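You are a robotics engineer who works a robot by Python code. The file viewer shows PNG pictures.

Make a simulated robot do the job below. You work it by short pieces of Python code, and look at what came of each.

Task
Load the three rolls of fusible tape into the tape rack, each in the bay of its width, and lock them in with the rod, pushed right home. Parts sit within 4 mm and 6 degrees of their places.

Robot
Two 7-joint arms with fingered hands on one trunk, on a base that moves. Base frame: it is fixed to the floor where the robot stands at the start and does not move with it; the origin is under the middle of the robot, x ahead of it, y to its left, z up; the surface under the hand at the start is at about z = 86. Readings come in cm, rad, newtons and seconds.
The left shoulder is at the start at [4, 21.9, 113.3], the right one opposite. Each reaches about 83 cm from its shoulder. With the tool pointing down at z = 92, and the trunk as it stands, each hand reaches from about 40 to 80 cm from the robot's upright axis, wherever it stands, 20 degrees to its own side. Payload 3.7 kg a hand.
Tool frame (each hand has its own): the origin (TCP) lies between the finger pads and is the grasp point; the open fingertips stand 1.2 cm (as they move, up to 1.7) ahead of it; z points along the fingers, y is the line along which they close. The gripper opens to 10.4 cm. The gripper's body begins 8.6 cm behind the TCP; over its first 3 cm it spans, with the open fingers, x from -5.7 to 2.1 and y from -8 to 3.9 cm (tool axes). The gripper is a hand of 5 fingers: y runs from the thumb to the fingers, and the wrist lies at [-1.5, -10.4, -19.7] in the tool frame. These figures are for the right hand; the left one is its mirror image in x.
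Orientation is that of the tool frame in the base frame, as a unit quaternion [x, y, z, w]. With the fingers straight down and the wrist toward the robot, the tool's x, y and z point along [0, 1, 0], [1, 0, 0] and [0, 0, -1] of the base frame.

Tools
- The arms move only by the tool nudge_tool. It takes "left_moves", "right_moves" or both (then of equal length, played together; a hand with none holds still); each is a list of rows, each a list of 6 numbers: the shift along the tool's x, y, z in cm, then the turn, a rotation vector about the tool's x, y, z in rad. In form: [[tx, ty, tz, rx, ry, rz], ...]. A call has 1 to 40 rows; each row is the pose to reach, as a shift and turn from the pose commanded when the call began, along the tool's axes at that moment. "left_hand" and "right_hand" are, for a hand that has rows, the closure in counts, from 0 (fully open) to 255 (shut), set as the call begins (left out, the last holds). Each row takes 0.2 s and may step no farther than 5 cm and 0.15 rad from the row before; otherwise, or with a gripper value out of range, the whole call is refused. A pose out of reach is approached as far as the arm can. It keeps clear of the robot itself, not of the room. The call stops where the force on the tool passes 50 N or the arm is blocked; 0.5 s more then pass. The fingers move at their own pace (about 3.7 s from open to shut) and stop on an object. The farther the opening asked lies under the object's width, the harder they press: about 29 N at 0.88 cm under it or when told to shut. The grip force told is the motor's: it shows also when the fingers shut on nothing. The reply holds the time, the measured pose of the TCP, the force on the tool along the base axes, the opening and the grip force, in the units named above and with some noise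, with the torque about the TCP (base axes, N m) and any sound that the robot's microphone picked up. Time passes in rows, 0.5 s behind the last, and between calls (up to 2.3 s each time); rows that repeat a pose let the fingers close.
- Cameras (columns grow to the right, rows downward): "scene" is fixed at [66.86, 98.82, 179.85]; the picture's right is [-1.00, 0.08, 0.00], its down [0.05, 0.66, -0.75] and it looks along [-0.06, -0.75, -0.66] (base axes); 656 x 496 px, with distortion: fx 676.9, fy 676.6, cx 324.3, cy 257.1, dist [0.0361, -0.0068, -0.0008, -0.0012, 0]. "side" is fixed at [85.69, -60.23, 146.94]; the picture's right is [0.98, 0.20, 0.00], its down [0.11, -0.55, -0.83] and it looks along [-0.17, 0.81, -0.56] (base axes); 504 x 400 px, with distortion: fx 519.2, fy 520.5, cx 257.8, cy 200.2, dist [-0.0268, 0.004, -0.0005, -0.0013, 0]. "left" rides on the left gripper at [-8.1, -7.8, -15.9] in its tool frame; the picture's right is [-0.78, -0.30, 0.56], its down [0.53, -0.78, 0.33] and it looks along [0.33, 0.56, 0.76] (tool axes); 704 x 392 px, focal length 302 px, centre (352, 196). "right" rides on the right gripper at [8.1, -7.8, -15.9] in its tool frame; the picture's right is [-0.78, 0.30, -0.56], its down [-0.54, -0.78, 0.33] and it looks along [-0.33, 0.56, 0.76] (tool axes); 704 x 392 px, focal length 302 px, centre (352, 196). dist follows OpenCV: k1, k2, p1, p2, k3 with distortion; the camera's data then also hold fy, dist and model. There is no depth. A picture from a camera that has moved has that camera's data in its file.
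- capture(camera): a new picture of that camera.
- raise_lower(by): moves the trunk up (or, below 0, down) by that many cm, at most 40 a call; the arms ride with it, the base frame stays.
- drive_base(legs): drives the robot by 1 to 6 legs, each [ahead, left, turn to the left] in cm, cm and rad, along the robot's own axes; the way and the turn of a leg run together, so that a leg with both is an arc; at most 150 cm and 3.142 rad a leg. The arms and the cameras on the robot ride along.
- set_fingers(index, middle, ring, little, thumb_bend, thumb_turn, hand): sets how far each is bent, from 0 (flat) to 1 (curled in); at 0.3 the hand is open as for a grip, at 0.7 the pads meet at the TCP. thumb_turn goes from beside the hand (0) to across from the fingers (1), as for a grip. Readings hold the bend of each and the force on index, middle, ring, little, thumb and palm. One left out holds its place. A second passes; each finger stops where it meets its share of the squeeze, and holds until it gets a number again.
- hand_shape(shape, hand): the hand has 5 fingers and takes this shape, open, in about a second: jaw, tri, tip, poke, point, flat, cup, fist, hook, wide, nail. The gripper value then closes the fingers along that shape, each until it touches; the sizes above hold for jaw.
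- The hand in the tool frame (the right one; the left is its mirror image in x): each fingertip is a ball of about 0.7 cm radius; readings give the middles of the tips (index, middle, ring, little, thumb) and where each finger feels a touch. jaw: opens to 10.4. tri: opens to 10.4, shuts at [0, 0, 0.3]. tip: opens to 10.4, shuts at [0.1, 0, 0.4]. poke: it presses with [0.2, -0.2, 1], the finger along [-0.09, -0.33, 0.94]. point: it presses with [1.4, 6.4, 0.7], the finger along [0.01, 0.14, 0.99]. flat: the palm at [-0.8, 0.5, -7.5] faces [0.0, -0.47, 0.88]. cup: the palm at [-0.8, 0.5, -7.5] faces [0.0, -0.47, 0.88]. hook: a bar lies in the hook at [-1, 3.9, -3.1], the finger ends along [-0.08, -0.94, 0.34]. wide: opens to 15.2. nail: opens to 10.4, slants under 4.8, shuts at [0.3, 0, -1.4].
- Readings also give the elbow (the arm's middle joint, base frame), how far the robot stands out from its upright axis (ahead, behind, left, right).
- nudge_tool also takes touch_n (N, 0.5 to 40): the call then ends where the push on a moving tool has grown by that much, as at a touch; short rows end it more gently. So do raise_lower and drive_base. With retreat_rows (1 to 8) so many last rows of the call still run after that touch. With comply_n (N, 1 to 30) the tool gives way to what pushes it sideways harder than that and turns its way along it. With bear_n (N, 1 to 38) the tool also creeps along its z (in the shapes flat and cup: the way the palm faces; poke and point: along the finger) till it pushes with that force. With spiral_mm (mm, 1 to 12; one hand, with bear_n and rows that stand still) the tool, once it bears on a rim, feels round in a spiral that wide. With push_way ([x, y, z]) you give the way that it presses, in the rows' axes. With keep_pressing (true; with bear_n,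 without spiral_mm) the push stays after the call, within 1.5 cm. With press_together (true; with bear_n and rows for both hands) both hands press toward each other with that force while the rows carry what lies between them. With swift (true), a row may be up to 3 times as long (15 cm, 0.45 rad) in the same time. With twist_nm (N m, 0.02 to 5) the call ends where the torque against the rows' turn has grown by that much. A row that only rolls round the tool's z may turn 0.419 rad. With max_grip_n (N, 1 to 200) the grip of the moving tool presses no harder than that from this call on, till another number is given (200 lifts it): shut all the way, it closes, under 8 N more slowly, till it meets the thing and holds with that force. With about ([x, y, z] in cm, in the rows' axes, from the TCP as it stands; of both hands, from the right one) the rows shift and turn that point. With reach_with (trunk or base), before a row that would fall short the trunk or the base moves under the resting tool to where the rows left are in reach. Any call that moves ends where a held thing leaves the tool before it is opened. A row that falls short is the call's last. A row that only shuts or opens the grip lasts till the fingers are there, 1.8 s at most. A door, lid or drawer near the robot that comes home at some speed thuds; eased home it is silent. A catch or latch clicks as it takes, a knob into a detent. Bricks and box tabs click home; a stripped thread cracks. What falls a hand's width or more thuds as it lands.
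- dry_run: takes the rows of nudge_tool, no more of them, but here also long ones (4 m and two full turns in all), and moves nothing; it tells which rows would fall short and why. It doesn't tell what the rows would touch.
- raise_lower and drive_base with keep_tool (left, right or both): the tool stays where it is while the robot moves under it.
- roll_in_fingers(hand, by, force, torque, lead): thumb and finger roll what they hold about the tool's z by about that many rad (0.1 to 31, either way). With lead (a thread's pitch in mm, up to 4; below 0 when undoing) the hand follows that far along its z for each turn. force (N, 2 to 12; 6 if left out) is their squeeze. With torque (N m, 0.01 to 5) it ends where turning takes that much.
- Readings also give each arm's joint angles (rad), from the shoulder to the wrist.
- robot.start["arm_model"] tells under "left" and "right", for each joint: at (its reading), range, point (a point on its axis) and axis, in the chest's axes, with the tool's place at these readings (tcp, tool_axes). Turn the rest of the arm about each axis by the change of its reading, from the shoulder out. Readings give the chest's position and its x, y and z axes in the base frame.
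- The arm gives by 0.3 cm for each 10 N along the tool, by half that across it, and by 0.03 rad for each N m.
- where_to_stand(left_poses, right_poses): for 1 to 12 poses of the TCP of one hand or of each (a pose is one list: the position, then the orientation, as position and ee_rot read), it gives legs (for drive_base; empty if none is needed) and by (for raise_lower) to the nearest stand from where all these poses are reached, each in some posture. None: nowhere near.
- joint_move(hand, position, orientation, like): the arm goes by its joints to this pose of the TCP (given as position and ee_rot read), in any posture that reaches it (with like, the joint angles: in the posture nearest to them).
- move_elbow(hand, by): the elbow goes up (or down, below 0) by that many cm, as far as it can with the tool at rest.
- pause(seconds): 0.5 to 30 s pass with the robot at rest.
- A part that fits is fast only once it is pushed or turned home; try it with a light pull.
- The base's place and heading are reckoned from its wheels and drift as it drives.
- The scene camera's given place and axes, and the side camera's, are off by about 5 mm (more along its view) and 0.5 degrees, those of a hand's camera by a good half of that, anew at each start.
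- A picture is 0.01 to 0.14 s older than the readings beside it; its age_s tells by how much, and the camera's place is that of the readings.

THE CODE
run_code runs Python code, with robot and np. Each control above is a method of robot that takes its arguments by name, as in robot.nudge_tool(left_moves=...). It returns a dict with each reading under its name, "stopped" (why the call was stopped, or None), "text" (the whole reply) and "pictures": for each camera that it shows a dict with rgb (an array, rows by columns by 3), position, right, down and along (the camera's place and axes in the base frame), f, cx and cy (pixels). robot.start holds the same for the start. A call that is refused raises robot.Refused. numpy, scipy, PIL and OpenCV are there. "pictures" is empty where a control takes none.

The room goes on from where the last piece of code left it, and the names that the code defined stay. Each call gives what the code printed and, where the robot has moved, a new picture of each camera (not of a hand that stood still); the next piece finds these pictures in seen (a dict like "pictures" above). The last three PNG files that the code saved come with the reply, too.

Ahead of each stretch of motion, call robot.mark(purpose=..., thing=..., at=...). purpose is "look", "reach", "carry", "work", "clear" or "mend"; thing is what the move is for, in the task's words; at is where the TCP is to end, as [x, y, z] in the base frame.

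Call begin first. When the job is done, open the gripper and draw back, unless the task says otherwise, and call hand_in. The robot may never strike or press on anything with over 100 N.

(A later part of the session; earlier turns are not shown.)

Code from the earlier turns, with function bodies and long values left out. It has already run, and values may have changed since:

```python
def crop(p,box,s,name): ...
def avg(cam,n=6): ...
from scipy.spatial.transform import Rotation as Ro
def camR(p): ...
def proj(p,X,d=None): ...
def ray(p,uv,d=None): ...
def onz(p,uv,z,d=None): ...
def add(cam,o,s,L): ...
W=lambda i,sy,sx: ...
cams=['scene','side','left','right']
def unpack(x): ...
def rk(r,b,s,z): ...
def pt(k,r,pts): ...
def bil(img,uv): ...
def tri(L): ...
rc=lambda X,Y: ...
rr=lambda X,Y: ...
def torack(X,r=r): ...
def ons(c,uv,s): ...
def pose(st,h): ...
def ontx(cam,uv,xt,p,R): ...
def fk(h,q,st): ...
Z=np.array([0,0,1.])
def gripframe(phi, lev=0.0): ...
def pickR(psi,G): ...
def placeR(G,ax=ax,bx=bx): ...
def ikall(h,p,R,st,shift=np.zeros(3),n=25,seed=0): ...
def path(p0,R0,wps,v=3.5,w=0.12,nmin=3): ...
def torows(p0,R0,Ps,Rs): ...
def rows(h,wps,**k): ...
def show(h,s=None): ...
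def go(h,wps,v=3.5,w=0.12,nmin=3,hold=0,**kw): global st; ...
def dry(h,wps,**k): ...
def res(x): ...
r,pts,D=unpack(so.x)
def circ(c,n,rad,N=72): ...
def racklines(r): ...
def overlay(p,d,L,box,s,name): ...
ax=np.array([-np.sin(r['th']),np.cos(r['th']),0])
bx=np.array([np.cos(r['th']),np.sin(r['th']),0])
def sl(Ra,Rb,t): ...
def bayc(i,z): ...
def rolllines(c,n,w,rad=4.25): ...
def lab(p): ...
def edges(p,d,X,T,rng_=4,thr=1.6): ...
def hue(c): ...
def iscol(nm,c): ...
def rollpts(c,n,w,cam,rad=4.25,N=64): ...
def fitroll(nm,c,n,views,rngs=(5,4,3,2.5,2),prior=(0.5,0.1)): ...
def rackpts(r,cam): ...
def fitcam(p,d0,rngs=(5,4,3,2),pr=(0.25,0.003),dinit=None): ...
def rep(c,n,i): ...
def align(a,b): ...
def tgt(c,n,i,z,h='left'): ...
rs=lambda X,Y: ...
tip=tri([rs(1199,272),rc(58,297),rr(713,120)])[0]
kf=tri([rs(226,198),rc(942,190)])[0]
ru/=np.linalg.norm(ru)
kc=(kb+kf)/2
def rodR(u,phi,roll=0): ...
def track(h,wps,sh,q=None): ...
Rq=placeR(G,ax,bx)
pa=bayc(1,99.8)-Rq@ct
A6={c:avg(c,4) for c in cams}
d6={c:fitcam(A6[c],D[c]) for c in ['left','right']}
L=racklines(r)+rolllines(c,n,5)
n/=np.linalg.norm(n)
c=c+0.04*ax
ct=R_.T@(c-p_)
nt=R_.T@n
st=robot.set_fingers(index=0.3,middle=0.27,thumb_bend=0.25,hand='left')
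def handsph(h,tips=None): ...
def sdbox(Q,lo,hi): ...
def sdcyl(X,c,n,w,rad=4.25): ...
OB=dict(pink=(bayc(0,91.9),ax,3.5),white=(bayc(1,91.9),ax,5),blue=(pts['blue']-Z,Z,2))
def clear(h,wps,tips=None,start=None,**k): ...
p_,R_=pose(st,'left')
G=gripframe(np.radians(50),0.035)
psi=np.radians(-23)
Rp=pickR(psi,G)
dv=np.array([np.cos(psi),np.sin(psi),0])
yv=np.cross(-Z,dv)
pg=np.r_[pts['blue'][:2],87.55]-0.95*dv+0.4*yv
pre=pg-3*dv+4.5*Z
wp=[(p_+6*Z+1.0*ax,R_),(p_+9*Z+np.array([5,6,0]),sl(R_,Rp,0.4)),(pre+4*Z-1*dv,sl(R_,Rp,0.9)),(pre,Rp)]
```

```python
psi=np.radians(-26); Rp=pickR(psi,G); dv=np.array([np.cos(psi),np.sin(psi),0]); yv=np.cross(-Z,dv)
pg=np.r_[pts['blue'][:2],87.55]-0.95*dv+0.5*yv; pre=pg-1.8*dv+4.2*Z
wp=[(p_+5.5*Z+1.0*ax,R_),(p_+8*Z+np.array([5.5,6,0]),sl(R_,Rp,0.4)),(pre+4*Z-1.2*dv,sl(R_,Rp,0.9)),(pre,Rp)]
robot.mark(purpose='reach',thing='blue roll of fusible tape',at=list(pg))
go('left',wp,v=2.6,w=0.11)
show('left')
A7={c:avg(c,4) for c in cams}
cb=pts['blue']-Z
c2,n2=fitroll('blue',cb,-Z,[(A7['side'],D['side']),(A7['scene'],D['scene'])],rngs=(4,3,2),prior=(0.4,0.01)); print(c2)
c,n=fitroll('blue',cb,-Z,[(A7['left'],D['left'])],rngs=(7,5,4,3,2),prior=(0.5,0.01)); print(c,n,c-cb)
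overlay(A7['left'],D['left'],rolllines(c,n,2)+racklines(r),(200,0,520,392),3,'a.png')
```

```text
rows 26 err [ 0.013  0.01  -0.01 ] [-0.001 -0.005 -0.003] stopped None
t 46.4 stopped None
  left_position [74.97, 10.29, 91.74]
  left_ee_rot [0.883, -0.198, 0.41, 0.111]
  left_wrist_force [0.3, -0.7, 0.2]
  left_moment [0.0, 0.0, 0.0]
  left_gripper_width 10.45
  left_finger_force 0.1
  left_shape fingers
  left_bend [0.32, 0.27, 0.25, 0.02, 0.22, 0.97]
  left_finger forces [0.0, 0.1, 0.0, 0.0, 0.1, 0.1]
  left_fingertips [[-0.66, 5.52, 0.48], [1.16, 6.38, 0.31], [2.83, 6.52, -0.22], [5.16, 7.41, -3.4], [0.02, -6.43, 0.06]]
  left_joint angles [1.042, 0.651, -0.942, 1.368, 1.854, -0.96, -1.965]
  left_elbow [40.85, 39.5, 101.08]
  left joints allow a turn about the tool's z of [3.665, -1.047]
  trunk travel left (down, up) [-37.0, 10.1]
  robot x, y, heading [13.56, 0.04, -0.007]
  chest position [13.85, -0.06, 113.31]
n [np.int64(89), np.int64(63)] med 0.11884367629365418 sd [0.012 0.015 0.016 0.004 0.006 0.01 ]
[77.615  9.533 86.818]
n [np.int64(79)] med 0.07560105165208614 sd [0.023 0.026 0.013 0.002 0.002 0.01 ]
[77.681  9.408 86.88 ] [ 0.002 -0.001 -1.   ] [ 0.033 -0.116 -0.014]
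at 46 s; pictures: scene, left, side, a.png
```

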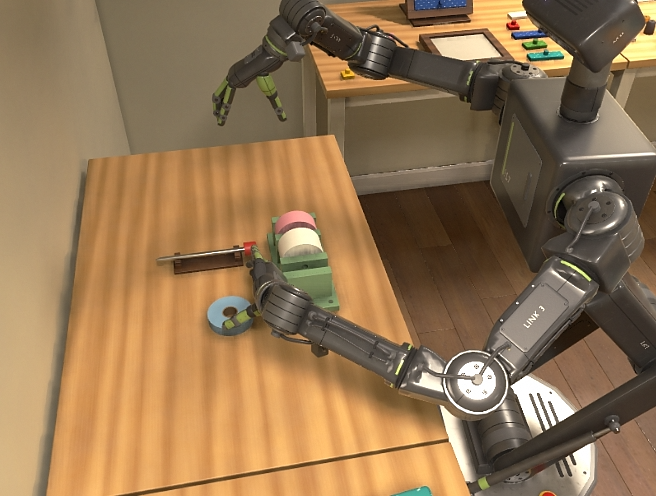

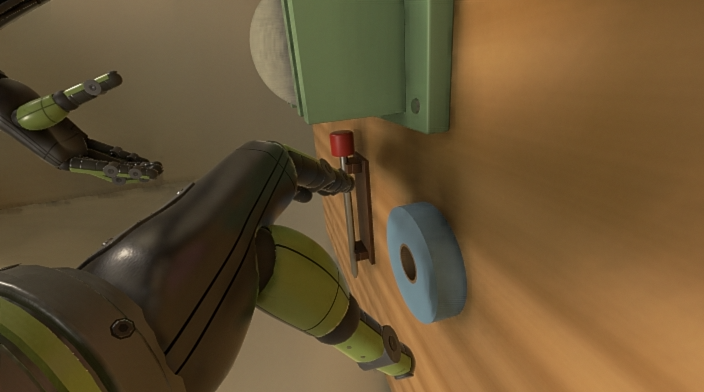

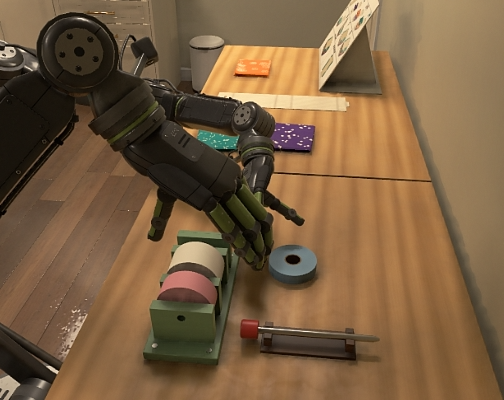

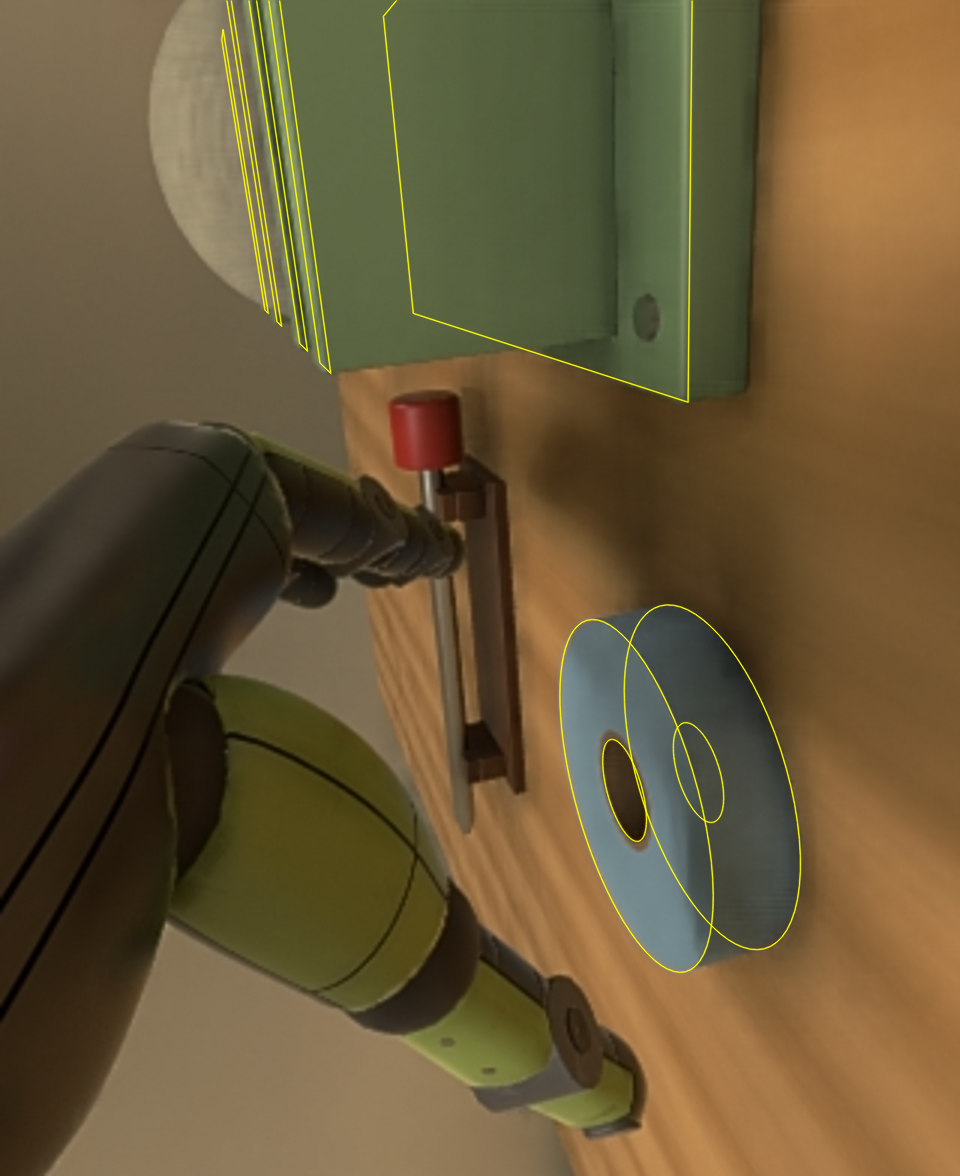

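```python
cb=c.copy()
pg=np.r_[cb[:2],87.5]-0.85*dv+0.45*yv
robot.mark(purpose='reach',thing='blue roll of fusible tape',at=list(pg))
go('left',[(pg,Rp)],v=0.8,touch_n=4,max_grip_n=16)
p=avg('left',2)
c,n=fitroll('blue',cb,-Z,[(p,D['left'])],rngs=(6,4,3,2),prior=(0.5,0.01))
p_,R_=pose(st,'left'); print(c,G.T@R_.T@(c-p_)); print(np.array(st['left_fingertips'])@G)
show('left')
```

```text
rows 8 err [-0.029  0.134  0.09 ] [-0.004 -0.003  0.   ] stopped None
n [np.int64(40)] med 0.1293025134850616 sd [0.046 0.046 0.014 0.002 0.003 0.01 ]
[77.706  9.156 86.799] [ 1.065 -0.129  0.795]
[[-0.161  5.58   0.479]
 [ 0.983  6.352 -0.912]
 [ 1.651  6.435 -2.536]
 [ 0.718  7.184 -6.572]
 [ 0.059 -6.425  0.248]]
t 48.9 stopped None
  left_position [76.69, 9.51, 87.59]
  left_ee_rot [0.884, -0.196, 0.41, 0.112]
  left_wrist_force [0.4, 0.0, -0.5]
  left_moment [-0.02, -0.01, 0.01]
  left_gripper_width 10.53
  left_finger_force 0.1
  left_shape fingers
  left_bend [0.31, 0.27, 0.25, 0.0, 0.21, 0.97]
  left_finger forces [0.1, 0.1, 0.0, 0.0, 0.0, 0.0]
  left_fingertips [[-0.62, 5.56, 0.31], [1.16, 6.38, 0.31], [2.83, 6.52, -0.22], [5.3, 7.41, -3.51], [0.02, -6.43, 0.06]]
  left_joint angles [1.016, 0.569, -0.962, 1.215, 1.878, -0.941, -2.098]
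  left_elbow [41.69, 37.53, 99.65]
  left joints allow a turn about the tool's z of [3.665, -4.538]
  trunk travel left (down, up) [-37.0, 10.1]
  robot x, y, heading [13.56, 0.04, -0.007]
  chest position [13.88, -0.09, 113.35]
at 49 s; pictures: scene, left, side
```

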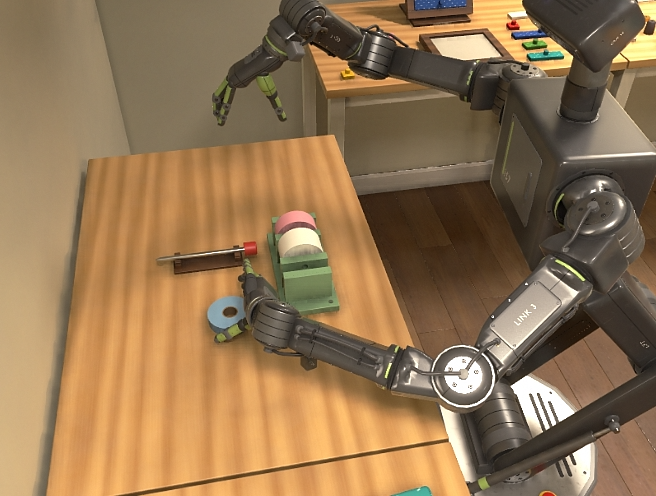

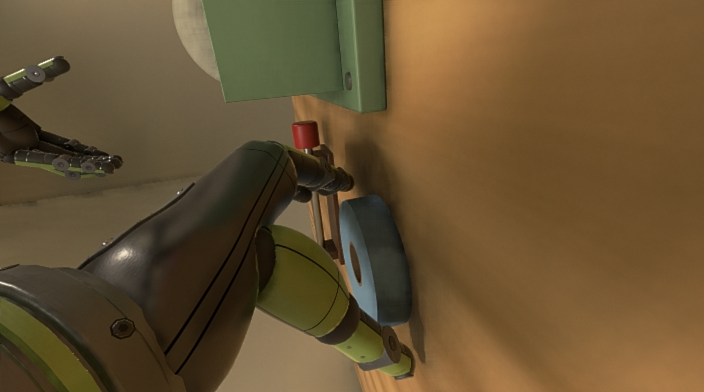

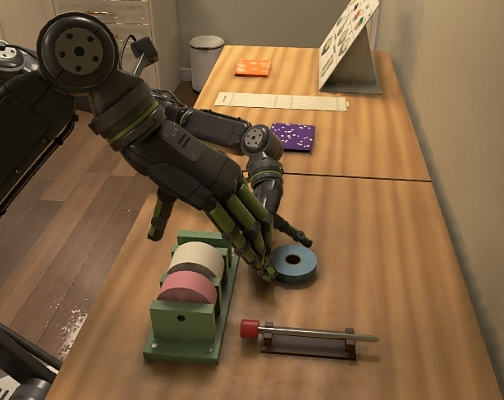

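```python
st=robot.set_fingers(index=0.44,thumb_bend=0.56,hand='left')
show('left')
A8={c:avg(c,3) for c in ['left','side','scene']}
c,n=fitroll('blue',c-0.4*yv,-Z,[(A8['left'],D['left'])],rngs=(8,6,4,3,2),prior=(0.7,0.05))
p_,R_=pose(st,'left'); ct=R_.T@(c-p_); nt=R_.T@n; print(c,G.T@ct,G.T@nt); print(np.array(st['left_fingertips'])@G)
overlay(A8['left'],D['left'],rolllines(c,n,2),(270,140,460,392),4,'a.png')
```

```text
t 50.2 stopped None
  left_position [76.69, 9.5, 87.58]
  left_ee_rot [0.884, -0.197, 0.41, 0.11]
  left_wrist_force [-0.4, -0.4, -0.3]
  left_mean force [0.02, -0.09, 0.05]
  left_moment [0.02, 0.0, -0.01]
  left_gripper_width 8.0
  left_finger_force 1.2
  left_shape fingers
  left_bend [0.36, 0.27, 0.25, 0.0, 0.36, 0.97]
  left_finger forces [1.4, 0.0, 0.0, 0.1, 1.2, 0.0]
  left_fingertips [[-0.59, 5.19, 0.43], [1.16, 6.38, 0.31], [2.83, 6.52, -0.22], [5.3, 7.41, -3.51], [-0.26, -4.4, 0.41]]
  left_touch [[-0.61, 4.6, 0.27], None, None, None, [-0.31, -3.71, 0.5]]
  left_joint angles [1.016, 0.569, -0.962, 1.215, 1.878, -0.941, -2.098]
  left_elbow [41.69, 37.53, 99.65]
  trunk travel left (down, up) [-37.0, 10.1]
  robot x, y, heading [13.56, 0.04, -0.007]
  chest position [13.88, -0.09, 113.34]
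n [np.int64(32)] med 0.08767024710841752 sd [0.097 0.211 0.045 0.003 0.004 0.05 ]
[77.136  8.852 86.9  ] [0.682 0.388 0.681] [-0.002  0.001  1.   ]
[[-0.05   5.212  0.546]
 [ 0.983  6.352 -0.912]
 [ 1.651  6.435 -2.536]
 [ 0.718  7.184 -6.572]
 [ 0.147 -4.381  0.616]]
at 50 s; pictures: scene, left, side, a.png
```

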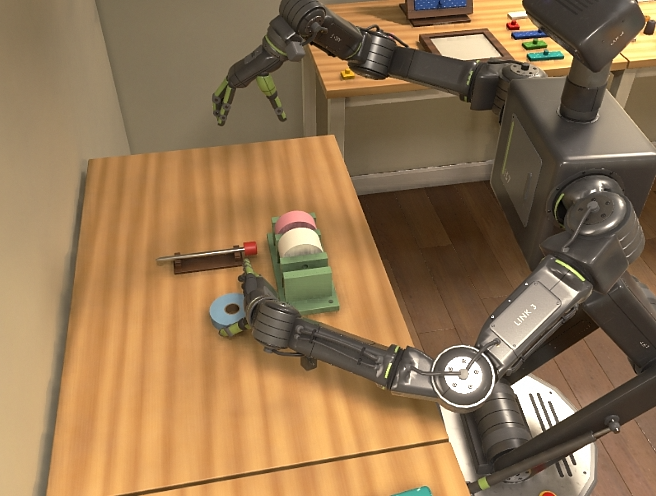

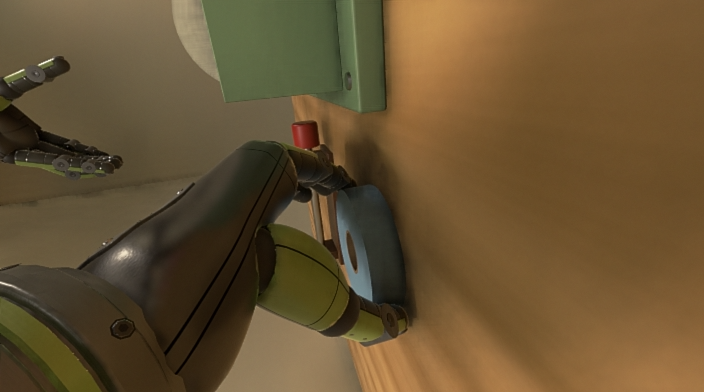

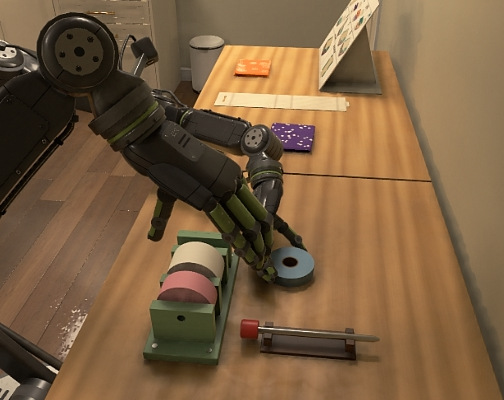

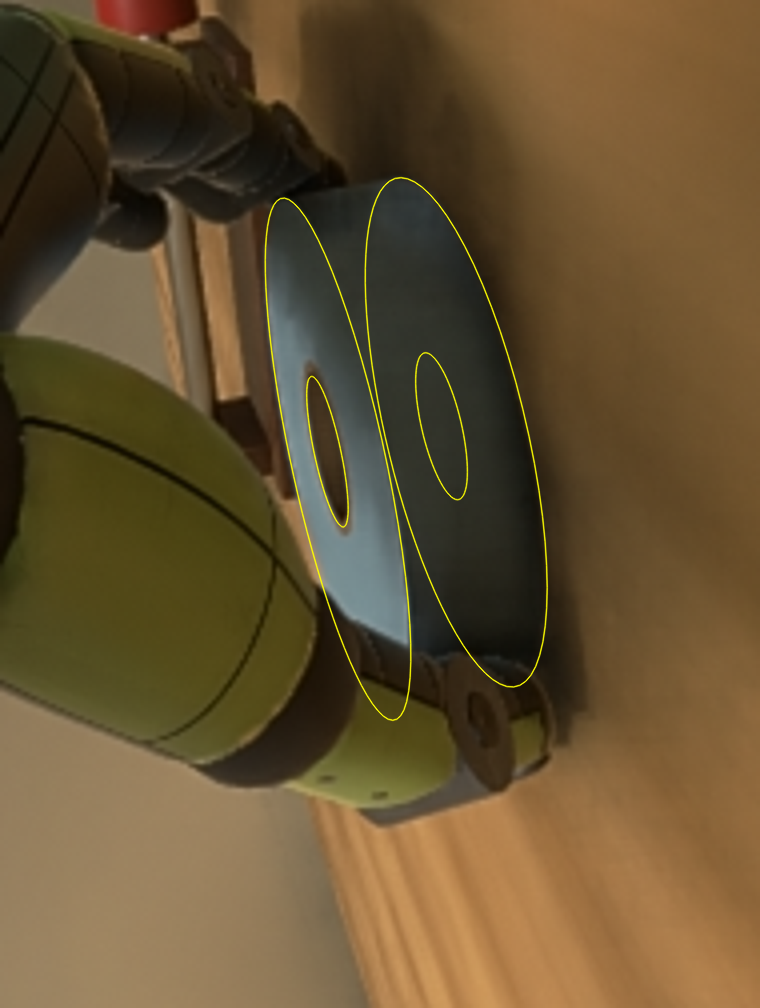

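```python
st=robot.pause(seconds=0.6); show('left')
```

```text
t 50.8 stopped None
  left_position [76.68, 9.52, 87.62]
  left_ee_rot [0.884, -0.197, 0.41, 0.11]
  left_wrist_force [0.2, -0.5, 0.5]
  left_mean force [-0.33, 0.7, 0.33]
  left_moment [0.01, -0.03, 0.0]
  left_gripper_width 7.79
  left_finger_force 5.8
  left_shape fingers
  left_bend [0.36, 0.27, 0.25, 0.0, 0.37, 0.97]
  left_finger forces [6.2, 0.1, 0.0, 0.0, 6.6, 0.0]
  left_fingertips [[-0.69, 5.19, 0.39], [1.16, 6.38, 0.31], [2.83, 6.52, -0.22], [5.3, 7.41, -3.51], [-0.35, -4.07, 0.53]]
  left_touch [[-0.56, 4.75, 0.38], None, None, None, [-0.35, -3.44, 0.59]]
  left_joint angles [1.016, 0.569, -0.962, 1.216, 1.876, -0.941, -2.096]
  left_elbow [41.69, 37.53, 99.65]
  trunk travel left (down, up) [-37.0, 10.1]
  robot x, y, heading [13.56, 0.04, -0.007]
  chest position [13.86, -0.09, 113.34]
at 51 s; pictures: scene, side
```

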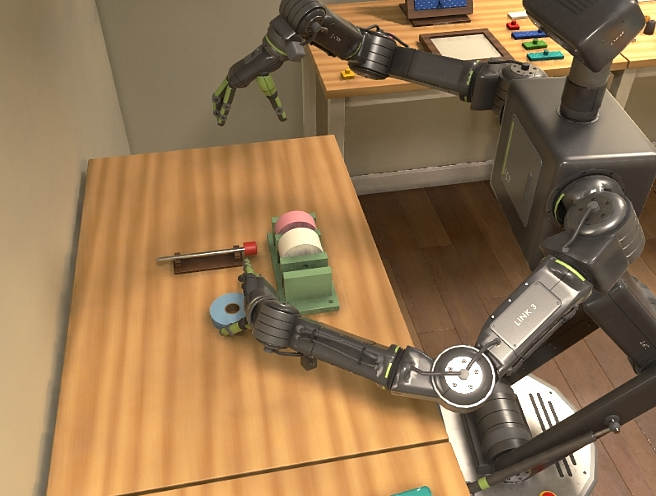

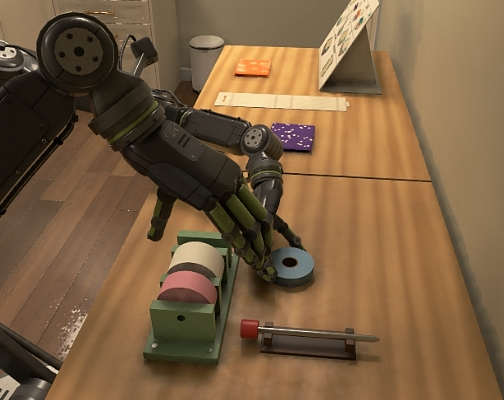

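```python
p_,R_=pose(st,'left'); ct=G@np.array([0.75,0.55,0.68]); nt=G[:,2]
Rq=placeR(G,ax,bx)
pa=bayc(2,99.8)-Rq@ct
robot.mark(purpose='carry',thing='blue roll of fusible tape',at=list(bayc(2,92.0)-Rq@ct))
wp=[(p_+6*Z,R_),(p_+np.array([-2,0,13.]),sl(R_,Rq,0.25)),(pa+np.array([3,2,1.5]),sl(R_,Rq,0.88)),(pa,Rq)]
go('left',wp,v=2.3,w=0.11)
show('left')
A9={c:avg(c,4) for c in cams}
p_,R_=pose(st,'left')
d9={c:fitcam(A9[c],D[c]) for c in ['left']}; d9['side']=D['side']; d9['scene']=D['scene']
c,n=fitroll('blue',p_+R_@ct,R_@nt,[(A9[k],d9[k]) for k in d9],rngs=(8,7,5,4,3,2.5,2)); rep(c,n,2)
for k in d9: rep(*fitroll('blue',c,n,[(A9[k],d9[k])]),2)
L=racklines(r)+rolllines(c,n,2)
overlay(A9['left'],d9['left'],L,(250,160,520,392),4,'a.png')
overlay(A9['side'],d9['side'],L,(130,160,270,350),6,'b.png')
```

```text
rows 27 err [-0.042 -0.181  0.22 ] [ 0.002  0.003 -0.002] stopped None
t 56.6 stopped None
  left_position [62.32, 4.49, 100.77]
  left_ee_rot [0.617, 0.709, -0.225, 0.256]
  left_wrist_force [0.4, -0.3, -0.7]
  left_moment [-0.05, 0.01, 0.01]
  left_gripper_width 7.75
  left_finger_force 6.5
  left_shape fingers
  left_bend [0.36, 0.27, 0.25, 0.0, 0.35, 0.96]
  left_finger forces [6.7, 0.0, 0.0, 0.1, 6.5, 0.1]
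  left_fingertips [[-0.69, 5.19, 0.39], [1.16, 6.38, 0.31], [2.83, 6.52, -0.22], [5.3, 7.41, -3.51], [-0.39, -3.97, 0.52]]
  left_touch [[-0.57, 4.69, 0.38], None, None, None, [-0.44, -3.46, 0.56]]
  left_joint angles [1.148, 0.752, -1.014, 2.145, 0.86, -1.239, 1.651]
  left_elbow [40.16, 42.17, 104.12]
  left joints allow a turn about the tool's z of [0.873, -1.745]
  trunk travel left (down, up) [-37.0, 10.1]
  robot x, y, heading [13.56, 0.04, -0.007]
  chest position [13.83, -0.09, 113.32]
cam n 307 med 0.36273739369975966 shift [-0.122 -0.014 -0.336] rot [-0.006 -0.003  0.002]
n [np.int64(47), np.int64(4), np.int64(0)] med 0.08824175195961571 sd [0.031 0.032 0.038 0.013 0.099 0.003]
b 0.05 ds -0.18 z 99.55  yaw 0.015 pitch -0.004
n [np.int64(47)] med 0.07020424861366074 sd [0.065 0.058 0.081 0.016 0.099 0.003]
b 0.01 ds -0.14 z 99.60  yaw 0.015 pitch -0.009
n [np.int64(5)] med 0.042706819294384545 sd [0.229 0.388 0.338 0.099 0.1   0.097]
b 0.09 ds -0.13 z 99.62  yaw -0.022 pitch 0.028
n [np.int64(0)] med 0.0 sd [0.5 0.5 0.5 0.1 0.1 0.1]
b 0.05 ds -0.18 z 99.55  yaw 0.015 pitch -0.004
at 57 s; pictures: scene, left, side, a.png, b.png
```

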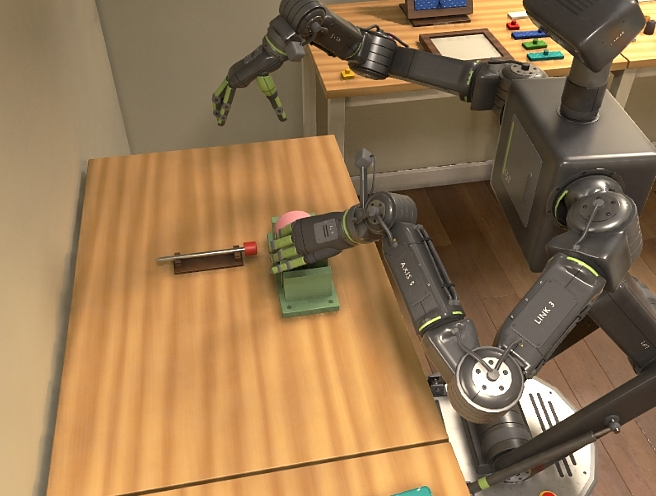

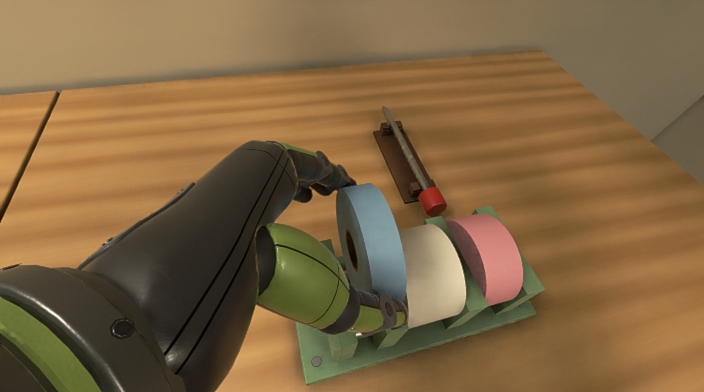

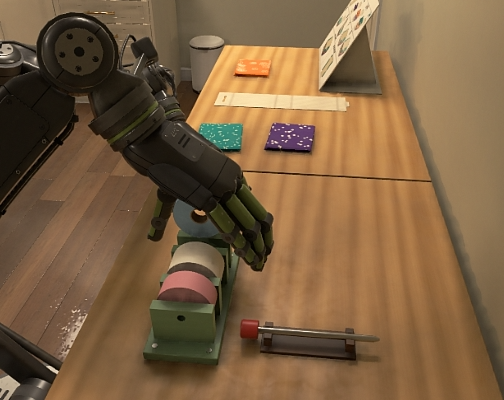

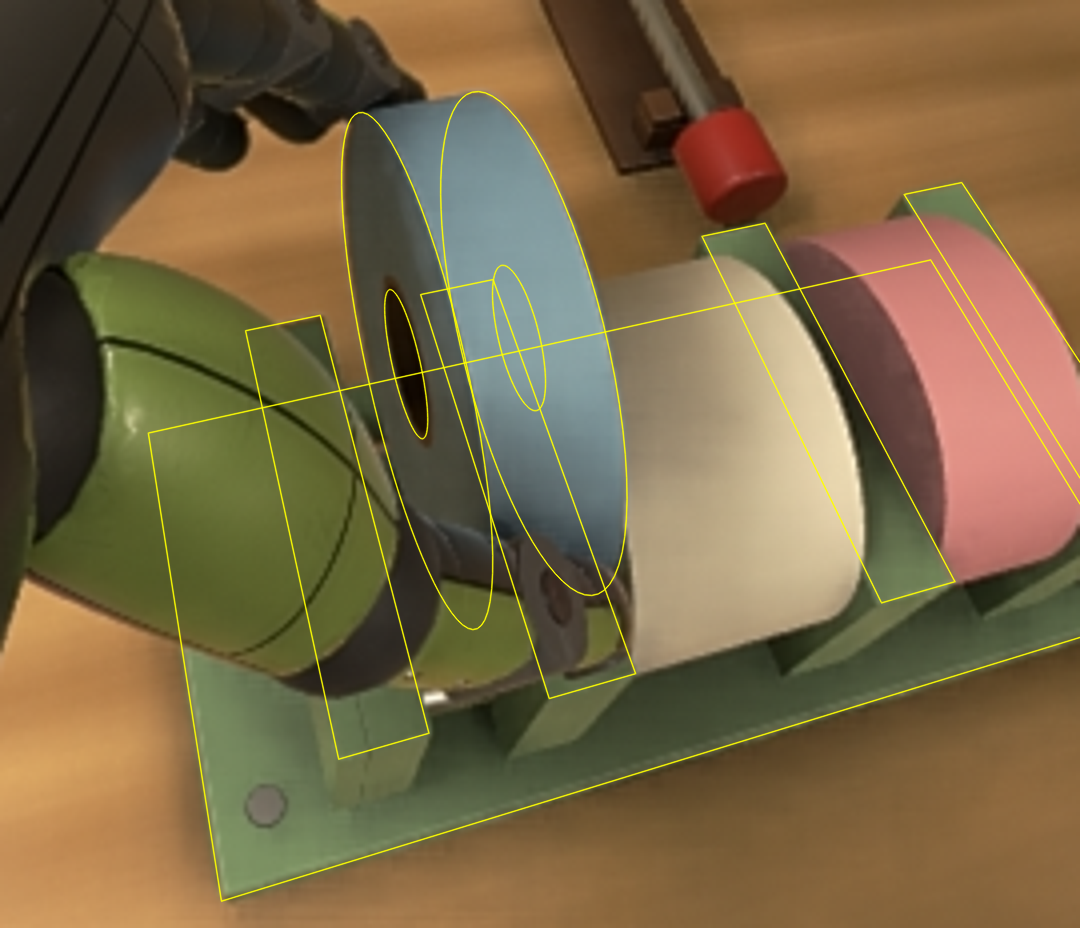

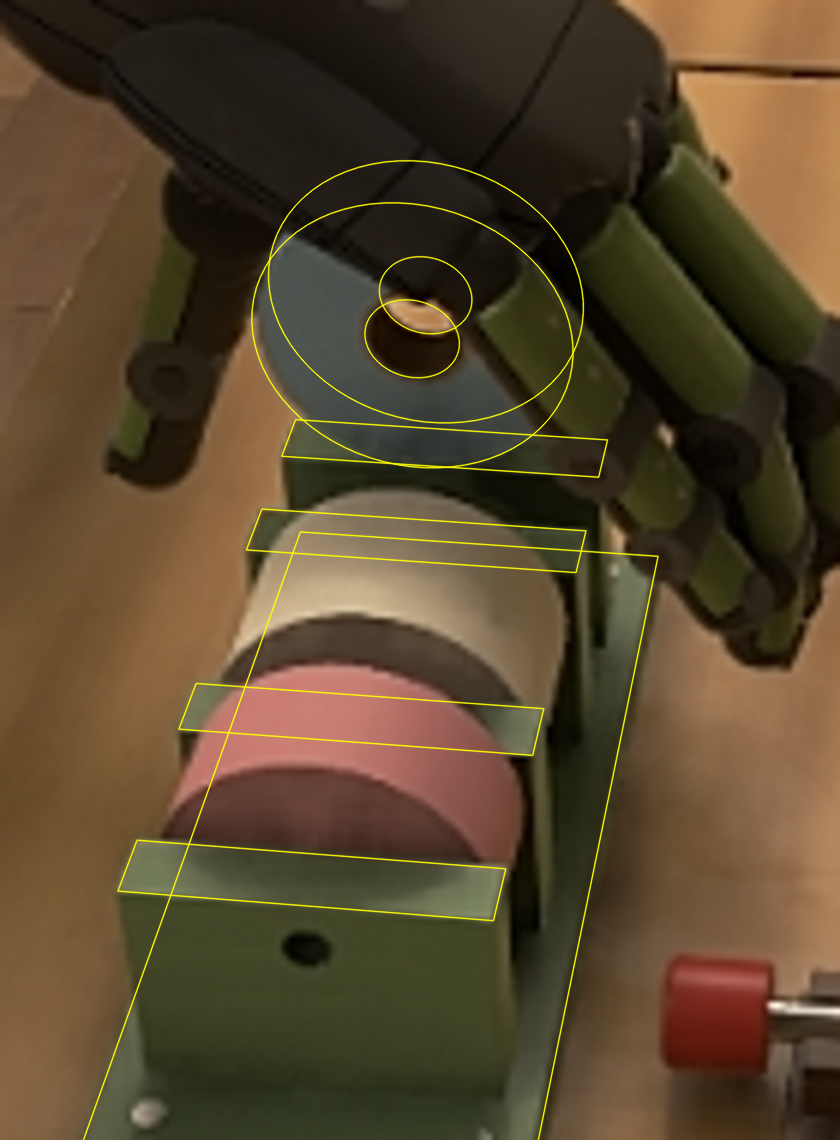

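```python
c=c+0.02*ax
ct=R_.T@(c-p_); nt=R_.T@n; print(G.T@ct)
go('left',[tgt(c,n,2,98.4),tgt(c,n,2,91.8)],v=0.45,w=0.025,touch_n=2.5)
show('left'); p_,R_=pose(st,'left'); rep(p_+R_@ct,R_@nt,2)
```

```text
[1.214 0.662 0.664]
rows 20 err [ 0.104 -0.007  0.075] [-0.004  0.005  0.008] stopped stopped in row 20 (left hand): the force on the tool changed by as much as was asked; the commanded pose now lies on the row's line, as far along as the tool got
t 61.3 stopped stopped in row 20 (left hand): the force on the tool changed by as much as was asked; the commanded pose now lies on the row's line, as far along as the tool got
  left_position [62.37, 4.65, 93.09]
  left_ee_rot [0.618, 0.707, -0.23, 0.256]
  left_wrist_force [-0.6, 0.0, 0.5]
  left_moment [0.02, 0.01, -0.01]
  left_gripper_width 7.75
  left_finger_force 6.9
  left_shape fingers
  left_bend [0.36, 0.27, 0.25, 0.0, 0.35, 0.96]
  left_finger forces [6.7, 0.0, 0.0, 0.0, 7.6, 0.0]
  left_fingertips [[-0.69, 5.19, 0.39], [1.16, 6.38, 0.31], [2.83, 6.52, -0.22], [5.3, 7.41, -3.51], [-0.59, -4.13, 0.52]]
  left_touch [[-0.64, 4.65, 0.31], None, None, None, [-0.43, -3.58, 0.39]]
  left_joint angles [0.984, 0.782, -1.082, 2.122, 0.696, -1.077, 1.651]
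  left_elbow [38.1, 43.19, 100.91]
  left joints allow a turn about the tool's z of [0.698, -1.92]
  trunk travel left (down, up) [-37.0, 10.1]
  robot x, y, heading [13.56, 0.03, -0.007]
  chest position [13.78, -0.16, 113.29]
  stopped in row 20 (left hand) the force on the tool changed by as much as was asked; the commanded pose now lies on the row's line, as far along as the tool got
b 0.10 ds -0.02 z 91.87  yaw 0.008 pitch 0.003
at 61 s; pictures: scene, left, side
```

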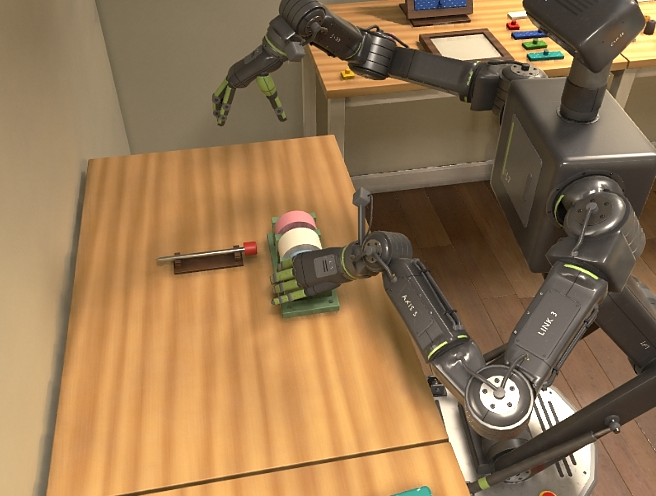

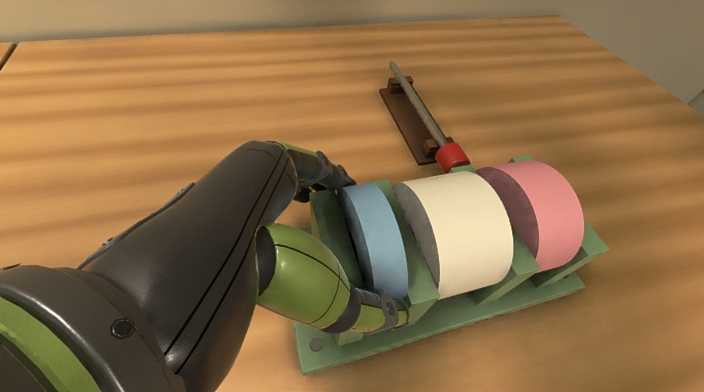

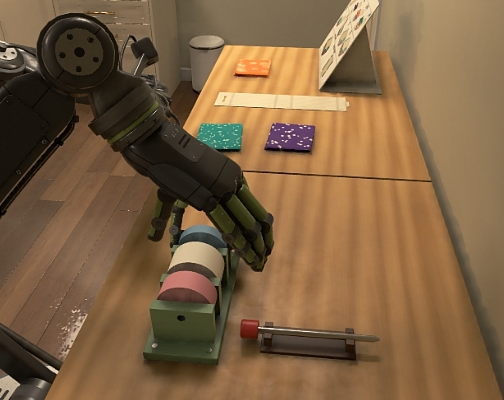

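```python
p_,R_=pose(st,'left')
robot.mark(purpose='clear',thing='blue roll of fusible tape',at=[46,20,105])
st=robot.set_fingers(index=0.27,thumb_bend=0.27,hand='left')
show('left')
p_,R_=pose(st,'left')
# chest front from the scene picture
ps=robot.capture(camera='scene')['pictures']['scene']
def ony(p,uv,y,d):
    c,v=ray(p,uv,d); return c+v*(y-c[1])/v[1]
for y in (13,15): print('chest corner',ony(ps,(528,258),y,D['scene']),ony(ps,(489,183),-y,D['scene']))
pgr=kc+ru*8.2
for dx in [7,9]:
  for ph,ro in [(0,0),(0,12),(6,12)]:
    print(dx,ph,ro); a,b=np.radians([ph,ro])
    track('right',[(pgr,rodR(ru,a,b)),(rk(r,0,-13,92.1),rodR(ax,a,0)),(rk(r,0,-2,92.1),rodR(ax,a,0))],np.array([dx,0,0.]))
pl=robot.capture(camera='left')['pictures']['left']
for T in [(54,20,105),(52,16,103)]:
    q=dict(pl); q['position']=pl['position']+np.array(T)-p_
    print(T,q['position'],proj(q,[rk(r,0,s,92.1) for s in (18,0,-10,-21)]))
```

```text
t 63.2 stopped None
  left_position [62.38, 4.62, 93.07]
  left_ee_rot [0.618, 0.707, -0.23, 0.257]
  left_wrist_force [-0.3, 0.1, -0.4]
  left_mean force [0.2, 0.05, -0.08]
  left_moment [0.02, -0.02, 0.02]
  left_gripper_width 10.88
  left_finger_force 0.1
  left_shape fingers
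  left_bend [0.28, 0.27, 0.25, 0.0, 0.23, 0.97]
  left_finger forces [0.0, 0.1, 0.0, 0.0, 0.0, 0.0]
  left_fingertips [[-0.62, 6.18, 0.26], [1.16, 6.38, 0.31], [2.83, 6.52, -0.22], [5.3, 7.41, -3.51], [-0.08, -6.18, 0.06]]
  left_joint angles [0.983, 0.78, -1.082, 2.122, 0.695, -1.075, 1.651]
  left_elbow [38.1, 43.19, 100.91]
  trunk travel left (down, up) [-37.0, 10.1]
  robot x, y, heading [13.56, 0.04, -0.007]
  chest position [13.78, -0.14, 113.29]
chest corner [ 24.213  13.    100.33 ] [ 23.854 -13.     97.975]
chest corner [ 25.207  15.    102.186] [ 23.085 -15.     96.509]
7 0 0
    0.0 [ 1.52  -0.251 -1.811  0.384 -1.938  1.766 -1.067] [ 54.67  -12.403 111.338]
    0.01 [ 1.817  1.158 -1.913  2.186 -2.13   1.062 -2.043] [ 38.614 -50.448 116.196]
    0.0 [ 1.717  0.825 -1.794  2.222 -2.209  1.275 -1.714] [ 47.221 -44.14  116.216]
7 0 12
    0.0 [ 1.551 -0.065 -1.718  0.626 -1.829  1.71  -0.997] [ 55.994 -18.133 112.412]
    0.01 [ 1.793  1.161 -1.884  2.186 -2.132  1.071 -2.05 ] [ 38.593 -50.489 115.879]
    0.0 [ 1.704  0.827 -1.779  2.222 -2.211  1.283 -1.72 ] [ 47.215 -44.178 115.95 ]
7 6 12
    0.0 [ 1.555  0.027 -1.71   0.841 -1.878  1.678 -0.821] [ 56.233 -21.061 112.567]
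    0.0 [ 1.765  1.217 -1.859  2.163 -2.064  0.973 -2.095] [ 37.085 -51.24  115.223]
    0.0 [ 1.667  0.9   -1.749  2.226 -2.202  1.183 -1.731] [ 45.638 -45.781 115.013]
9 0 0
    0.0 [ 1.571 -0.133 -1.862  0.681 -1.842  1.804 -0.898] [ 57.674 -16.081 112.759]
    0.0 [ 1.849  1.197 -1.947  2.261 -2.15   1.078 -2.01 ] [ 39.423 -51.004 116.267]
    0.0 [ 1.729  0.84  -1.808  2.295 -2.222  1.304 -1.663] [ 48.854 -44.484 116.43 ]
9 0 12
    0.0 [ 1.579  0.018 -1.756  0.833 -1.773  1.723 -0.875] [ 58.231 -20.778 113.223]
    0.0 [ 1.905  1.188 -2.011  2.261 -2.148  1.058 -1.995] [ 39.475 -50.904 116.944]
    0.0 [ 1.756  0.835 -1.837  2.295 -2.218  1.289 -1.65 ] [ 48.863 -44.392 116.976]
9 6 12
    0.0 [ 1.578  0.087 -1.74   0.999 -1.839  1.69  -0.724] [ 58.249 -22.957 113.224]
    0.0 [ 1.839  1.257 -1.941  2.238 -2.085  0.973 -2.055] [ 37.784 -51.737 115.683]
    0.0 [ 1.701  0.917 -1.788  2.3   -2.219  1.198 -1.672] [ 47.152 -46.16  115.59 ]
(54, 20, 105) [ 45.79  23.1  122.47] [[443.518 220.645]
 [562.166 195.13 ]
 [618.537 183.008]
 [674.174 171.044]]
(52, 16, 103) [ 43.79  19.1  120.47] [[411.585 200.934]
 [536.74  176.702]
 [595.939 165.24 ]
 [654.2   153.959]]
at 63 s; pictures: scene, left, side
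```

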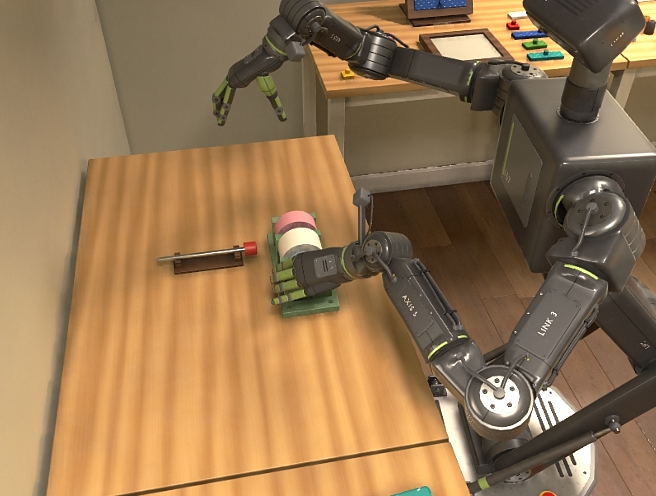

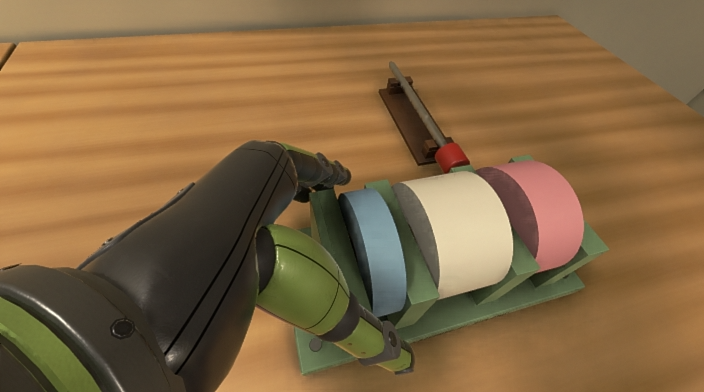

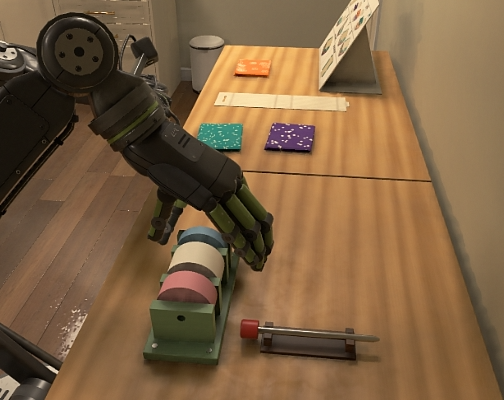

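```python
OB['blue']=(bayc(2,91.9),ax,2)
Rpk=Ro.from_rotvec([0,0,0.12]).as_matrix()@R_
wp=[(p_+5.5*Z+1.0*ax,R_),(np.array([58,14,103.]),sl(R_,Rpk,0.5)),(np.array([52,23,104.]),Rpk)]
o=dry('left',wp,v=2.6)
if 'every row is in reach' in o['text']:
    robot.mark(purpose='clear',thing='blue roll of fusible tape',at=[52,23,104])
    go('left',wp,v=2.6,left_hand=0)
    robot.mark(purpose='reach',thing='rod',at=list(pgr))
    st=robot.drive_base(legs=[[9,0,0]])
    show('right')
```

```text
13 every row is in reach
left fingertips at the last pose, as now bent (base frame): [[58.2, 23.9, 104.2], [58.1, 25.1, 103.0], [57.9, 26.8, 102.3], [57.7, 30.9, 103.2], [46.0, 21.3, 104.0]]
rows 13 err [-0.06  0.12 -0.08] [ 0.    -0.007 -0.008] stopped None
t 68.2 stopped None
  right_position [80.49, -18.33, 112.51]
  right_ee_rot [0.707, 0.707, -0.002, -0.001]
  right_wrist_force [0.2, 0.4, -0.8]
  right_moment [0.01, -0.03, 0.0]
  right_gripper_width 10.37
  right_finger_force 0.0
  right_shape jaw
  right_bend [0.3, 0.3, 0.3, 0.3, 0.3, 0.97]
  right_finger forces [0.0, 0.1, 0.0, 0.1, 0.0, 0.0]
  right_fingertips [[0.54, 5.83, 0.28], [-1.05, 5.87, 0.35], [-2.78, 5.9, 0.0], [-4.28, 5.63, -1.96], [0.02, -5.93, 0.17]]
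  right_joint angles [1.597, 0.567, -0.96, 1.501, -2.107, 1.751, -2.419]
  right_elbow [54.11, -37.53, 115.13]
  trunk travel left (down, up) [-37.1, 10.0]
  robot x, y, heading [22.94, -0.35, -0.003]
  chest position [22.76, -0.09, 113.35]
at 68 s; pictures: scene, right, left, side
```

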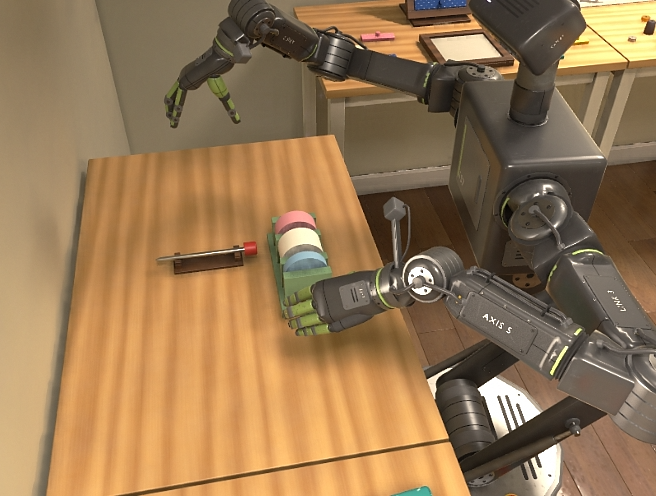

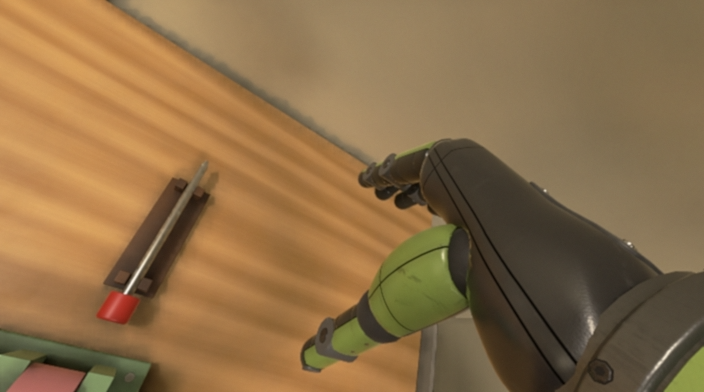

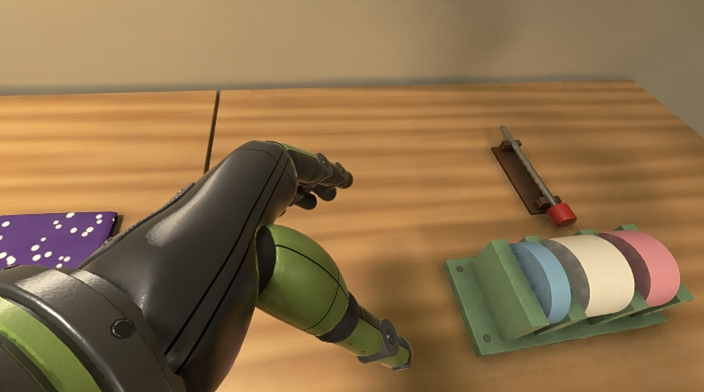

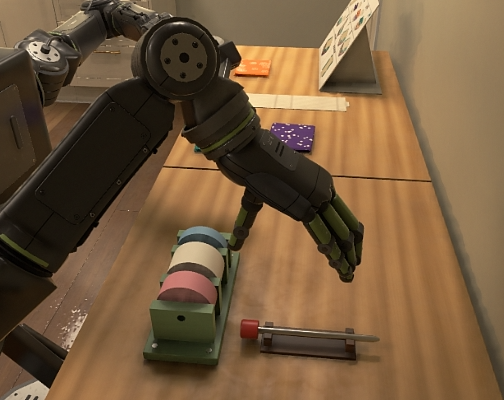

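```python
A10={c:avg(c,4) for c in cams}
Rg=rodR(ru,np.radians(1),np.radians(10)); pgr=kc+ru*8.2
pre=pgr-4.5*Rg[:,2]
o=dry('right',[(pre,Rg),(pgr,Rg)],v=3,w=0.11)
if 'every row is in reach' in o['text']:
    robot.mark(purpose='reach',thing='rod',at=list(pgr))
    go('right',[(pre,Rg)],v=3,w=0.11,right_hand=160)
    show('right')
```

```text
17 every row is in reach
right fingertips at the last pose, as now bent (base frame): [[83.1, -12.7, 87.0], [81.4, -12.9, 86.9], [79.7, -13.2, 87.2], [78.2, -13.5, 89.1], [81.3, -1.3, 89.1]]
rows 16 err [-0.132  0.13  -0.078] [-0.005 -0.004  0.003] stopped None
t 78.6 stopped None
  right_position [81.82, -7.81, 92.55]
  right_ee_rot [0.995, 0.053, 0.006, -0.085]
  right_wrist_force [-0.3, -0.6, -0.1]
  right_moment [-0.02, 0.01, 0.01]
  right_gripper_width 3.9
  right_finger_force 0.0
  right_shape jaw
  right_bend [0.55, 0.55, 0.55, 0.55, 0.55, 1.0]
  right_finger forces [0.1, 0.0, 0.0, 0.0, 0.1, 0.0]
  right_fingertips [[0.61, 2.59, 0.41], [-1.16, 2.62, 0.43], [-2.68, 2.66, 0.02], [-4.19, 2.85, -1.14], [0.05, -2.67, 0.33]]
  right_joint angles [1.606, 0.063, -1.62, 0.92, -1.887, 1.857, -0.864]
  right_elbow [58.15, -22.02, 114.32]
  right joints allow a turn about the tool's z of [0.349, -2.094]
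  trunk travel left (down, up) [-37.1, 10.0]
  robot x, y, heading [22.92, -0.35, -0.003]
  chest position [22.69, 0.13, 113.25]
at 79 s; pictures: scene, right, side
```

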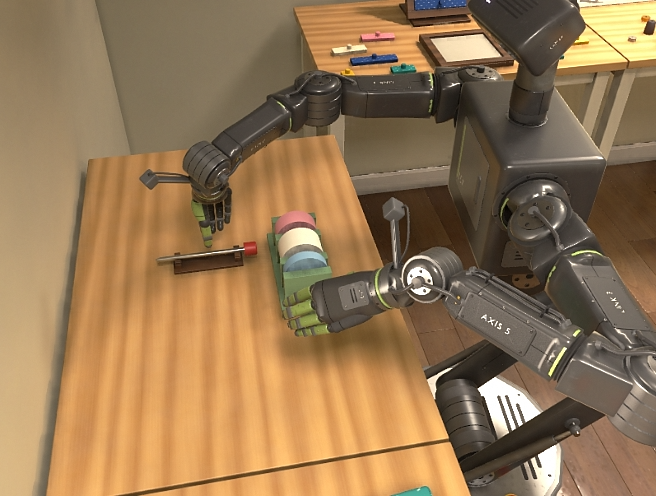

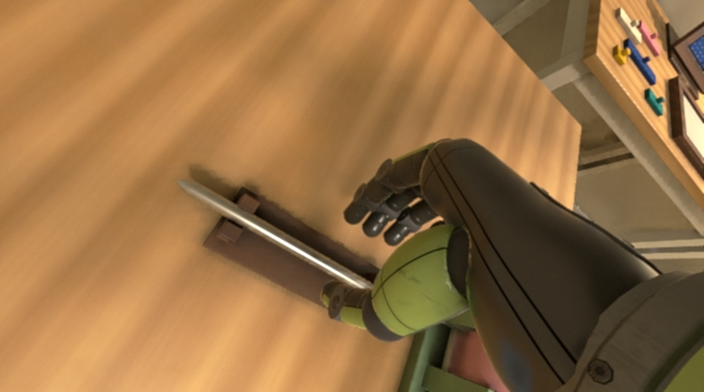

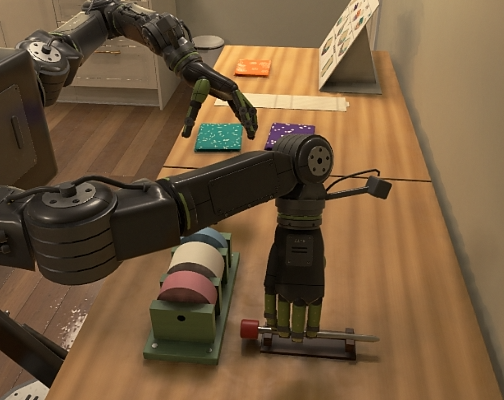

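```python
A11={c:avg(c,4) for c in cams}
p_,R_=pose(st,'right')
def rodlines(f,u,cam,Lr=17.9):
    L=[circ(f,u,1.4),circ(f-2.5*u,u,1.4)]
    e=np.cross(u,cam-f); e/=np.linalg.norm(e)
    L.append(np.array([f+0.5*e,f+(Lr-1.1)*u+0.5*e,f+Lr*u+0.12*e,f+Lr*u-0.12*e,f+(Lr-1.1)*u-0.5*e,f-0.5*e])); return L
def tipc(h,cam): 
    p_,R_=pose(st,h); return [circ(p_+R_@np.array(t),cam-p_,0.7) for t in st[h+'_fingertips']]
u0=(tip-kf)/np.linalg.norm(tip-kf)
for k,box,s,nm in [('right',(160,140,520,392),3,'a.png'),('scene',(150,190,270,285),9,'b.png'),('left',(470,60,620,240),6,'c.png')]:
    overlay(A11[k],D[k],rodlines(kf,u0,A11[k]['position'])+tipc('right',A11[k]['position'])+racklines(r),box,s,nm)
```

```text
at 84 s; pictures: a.png, b.png, c.png
```

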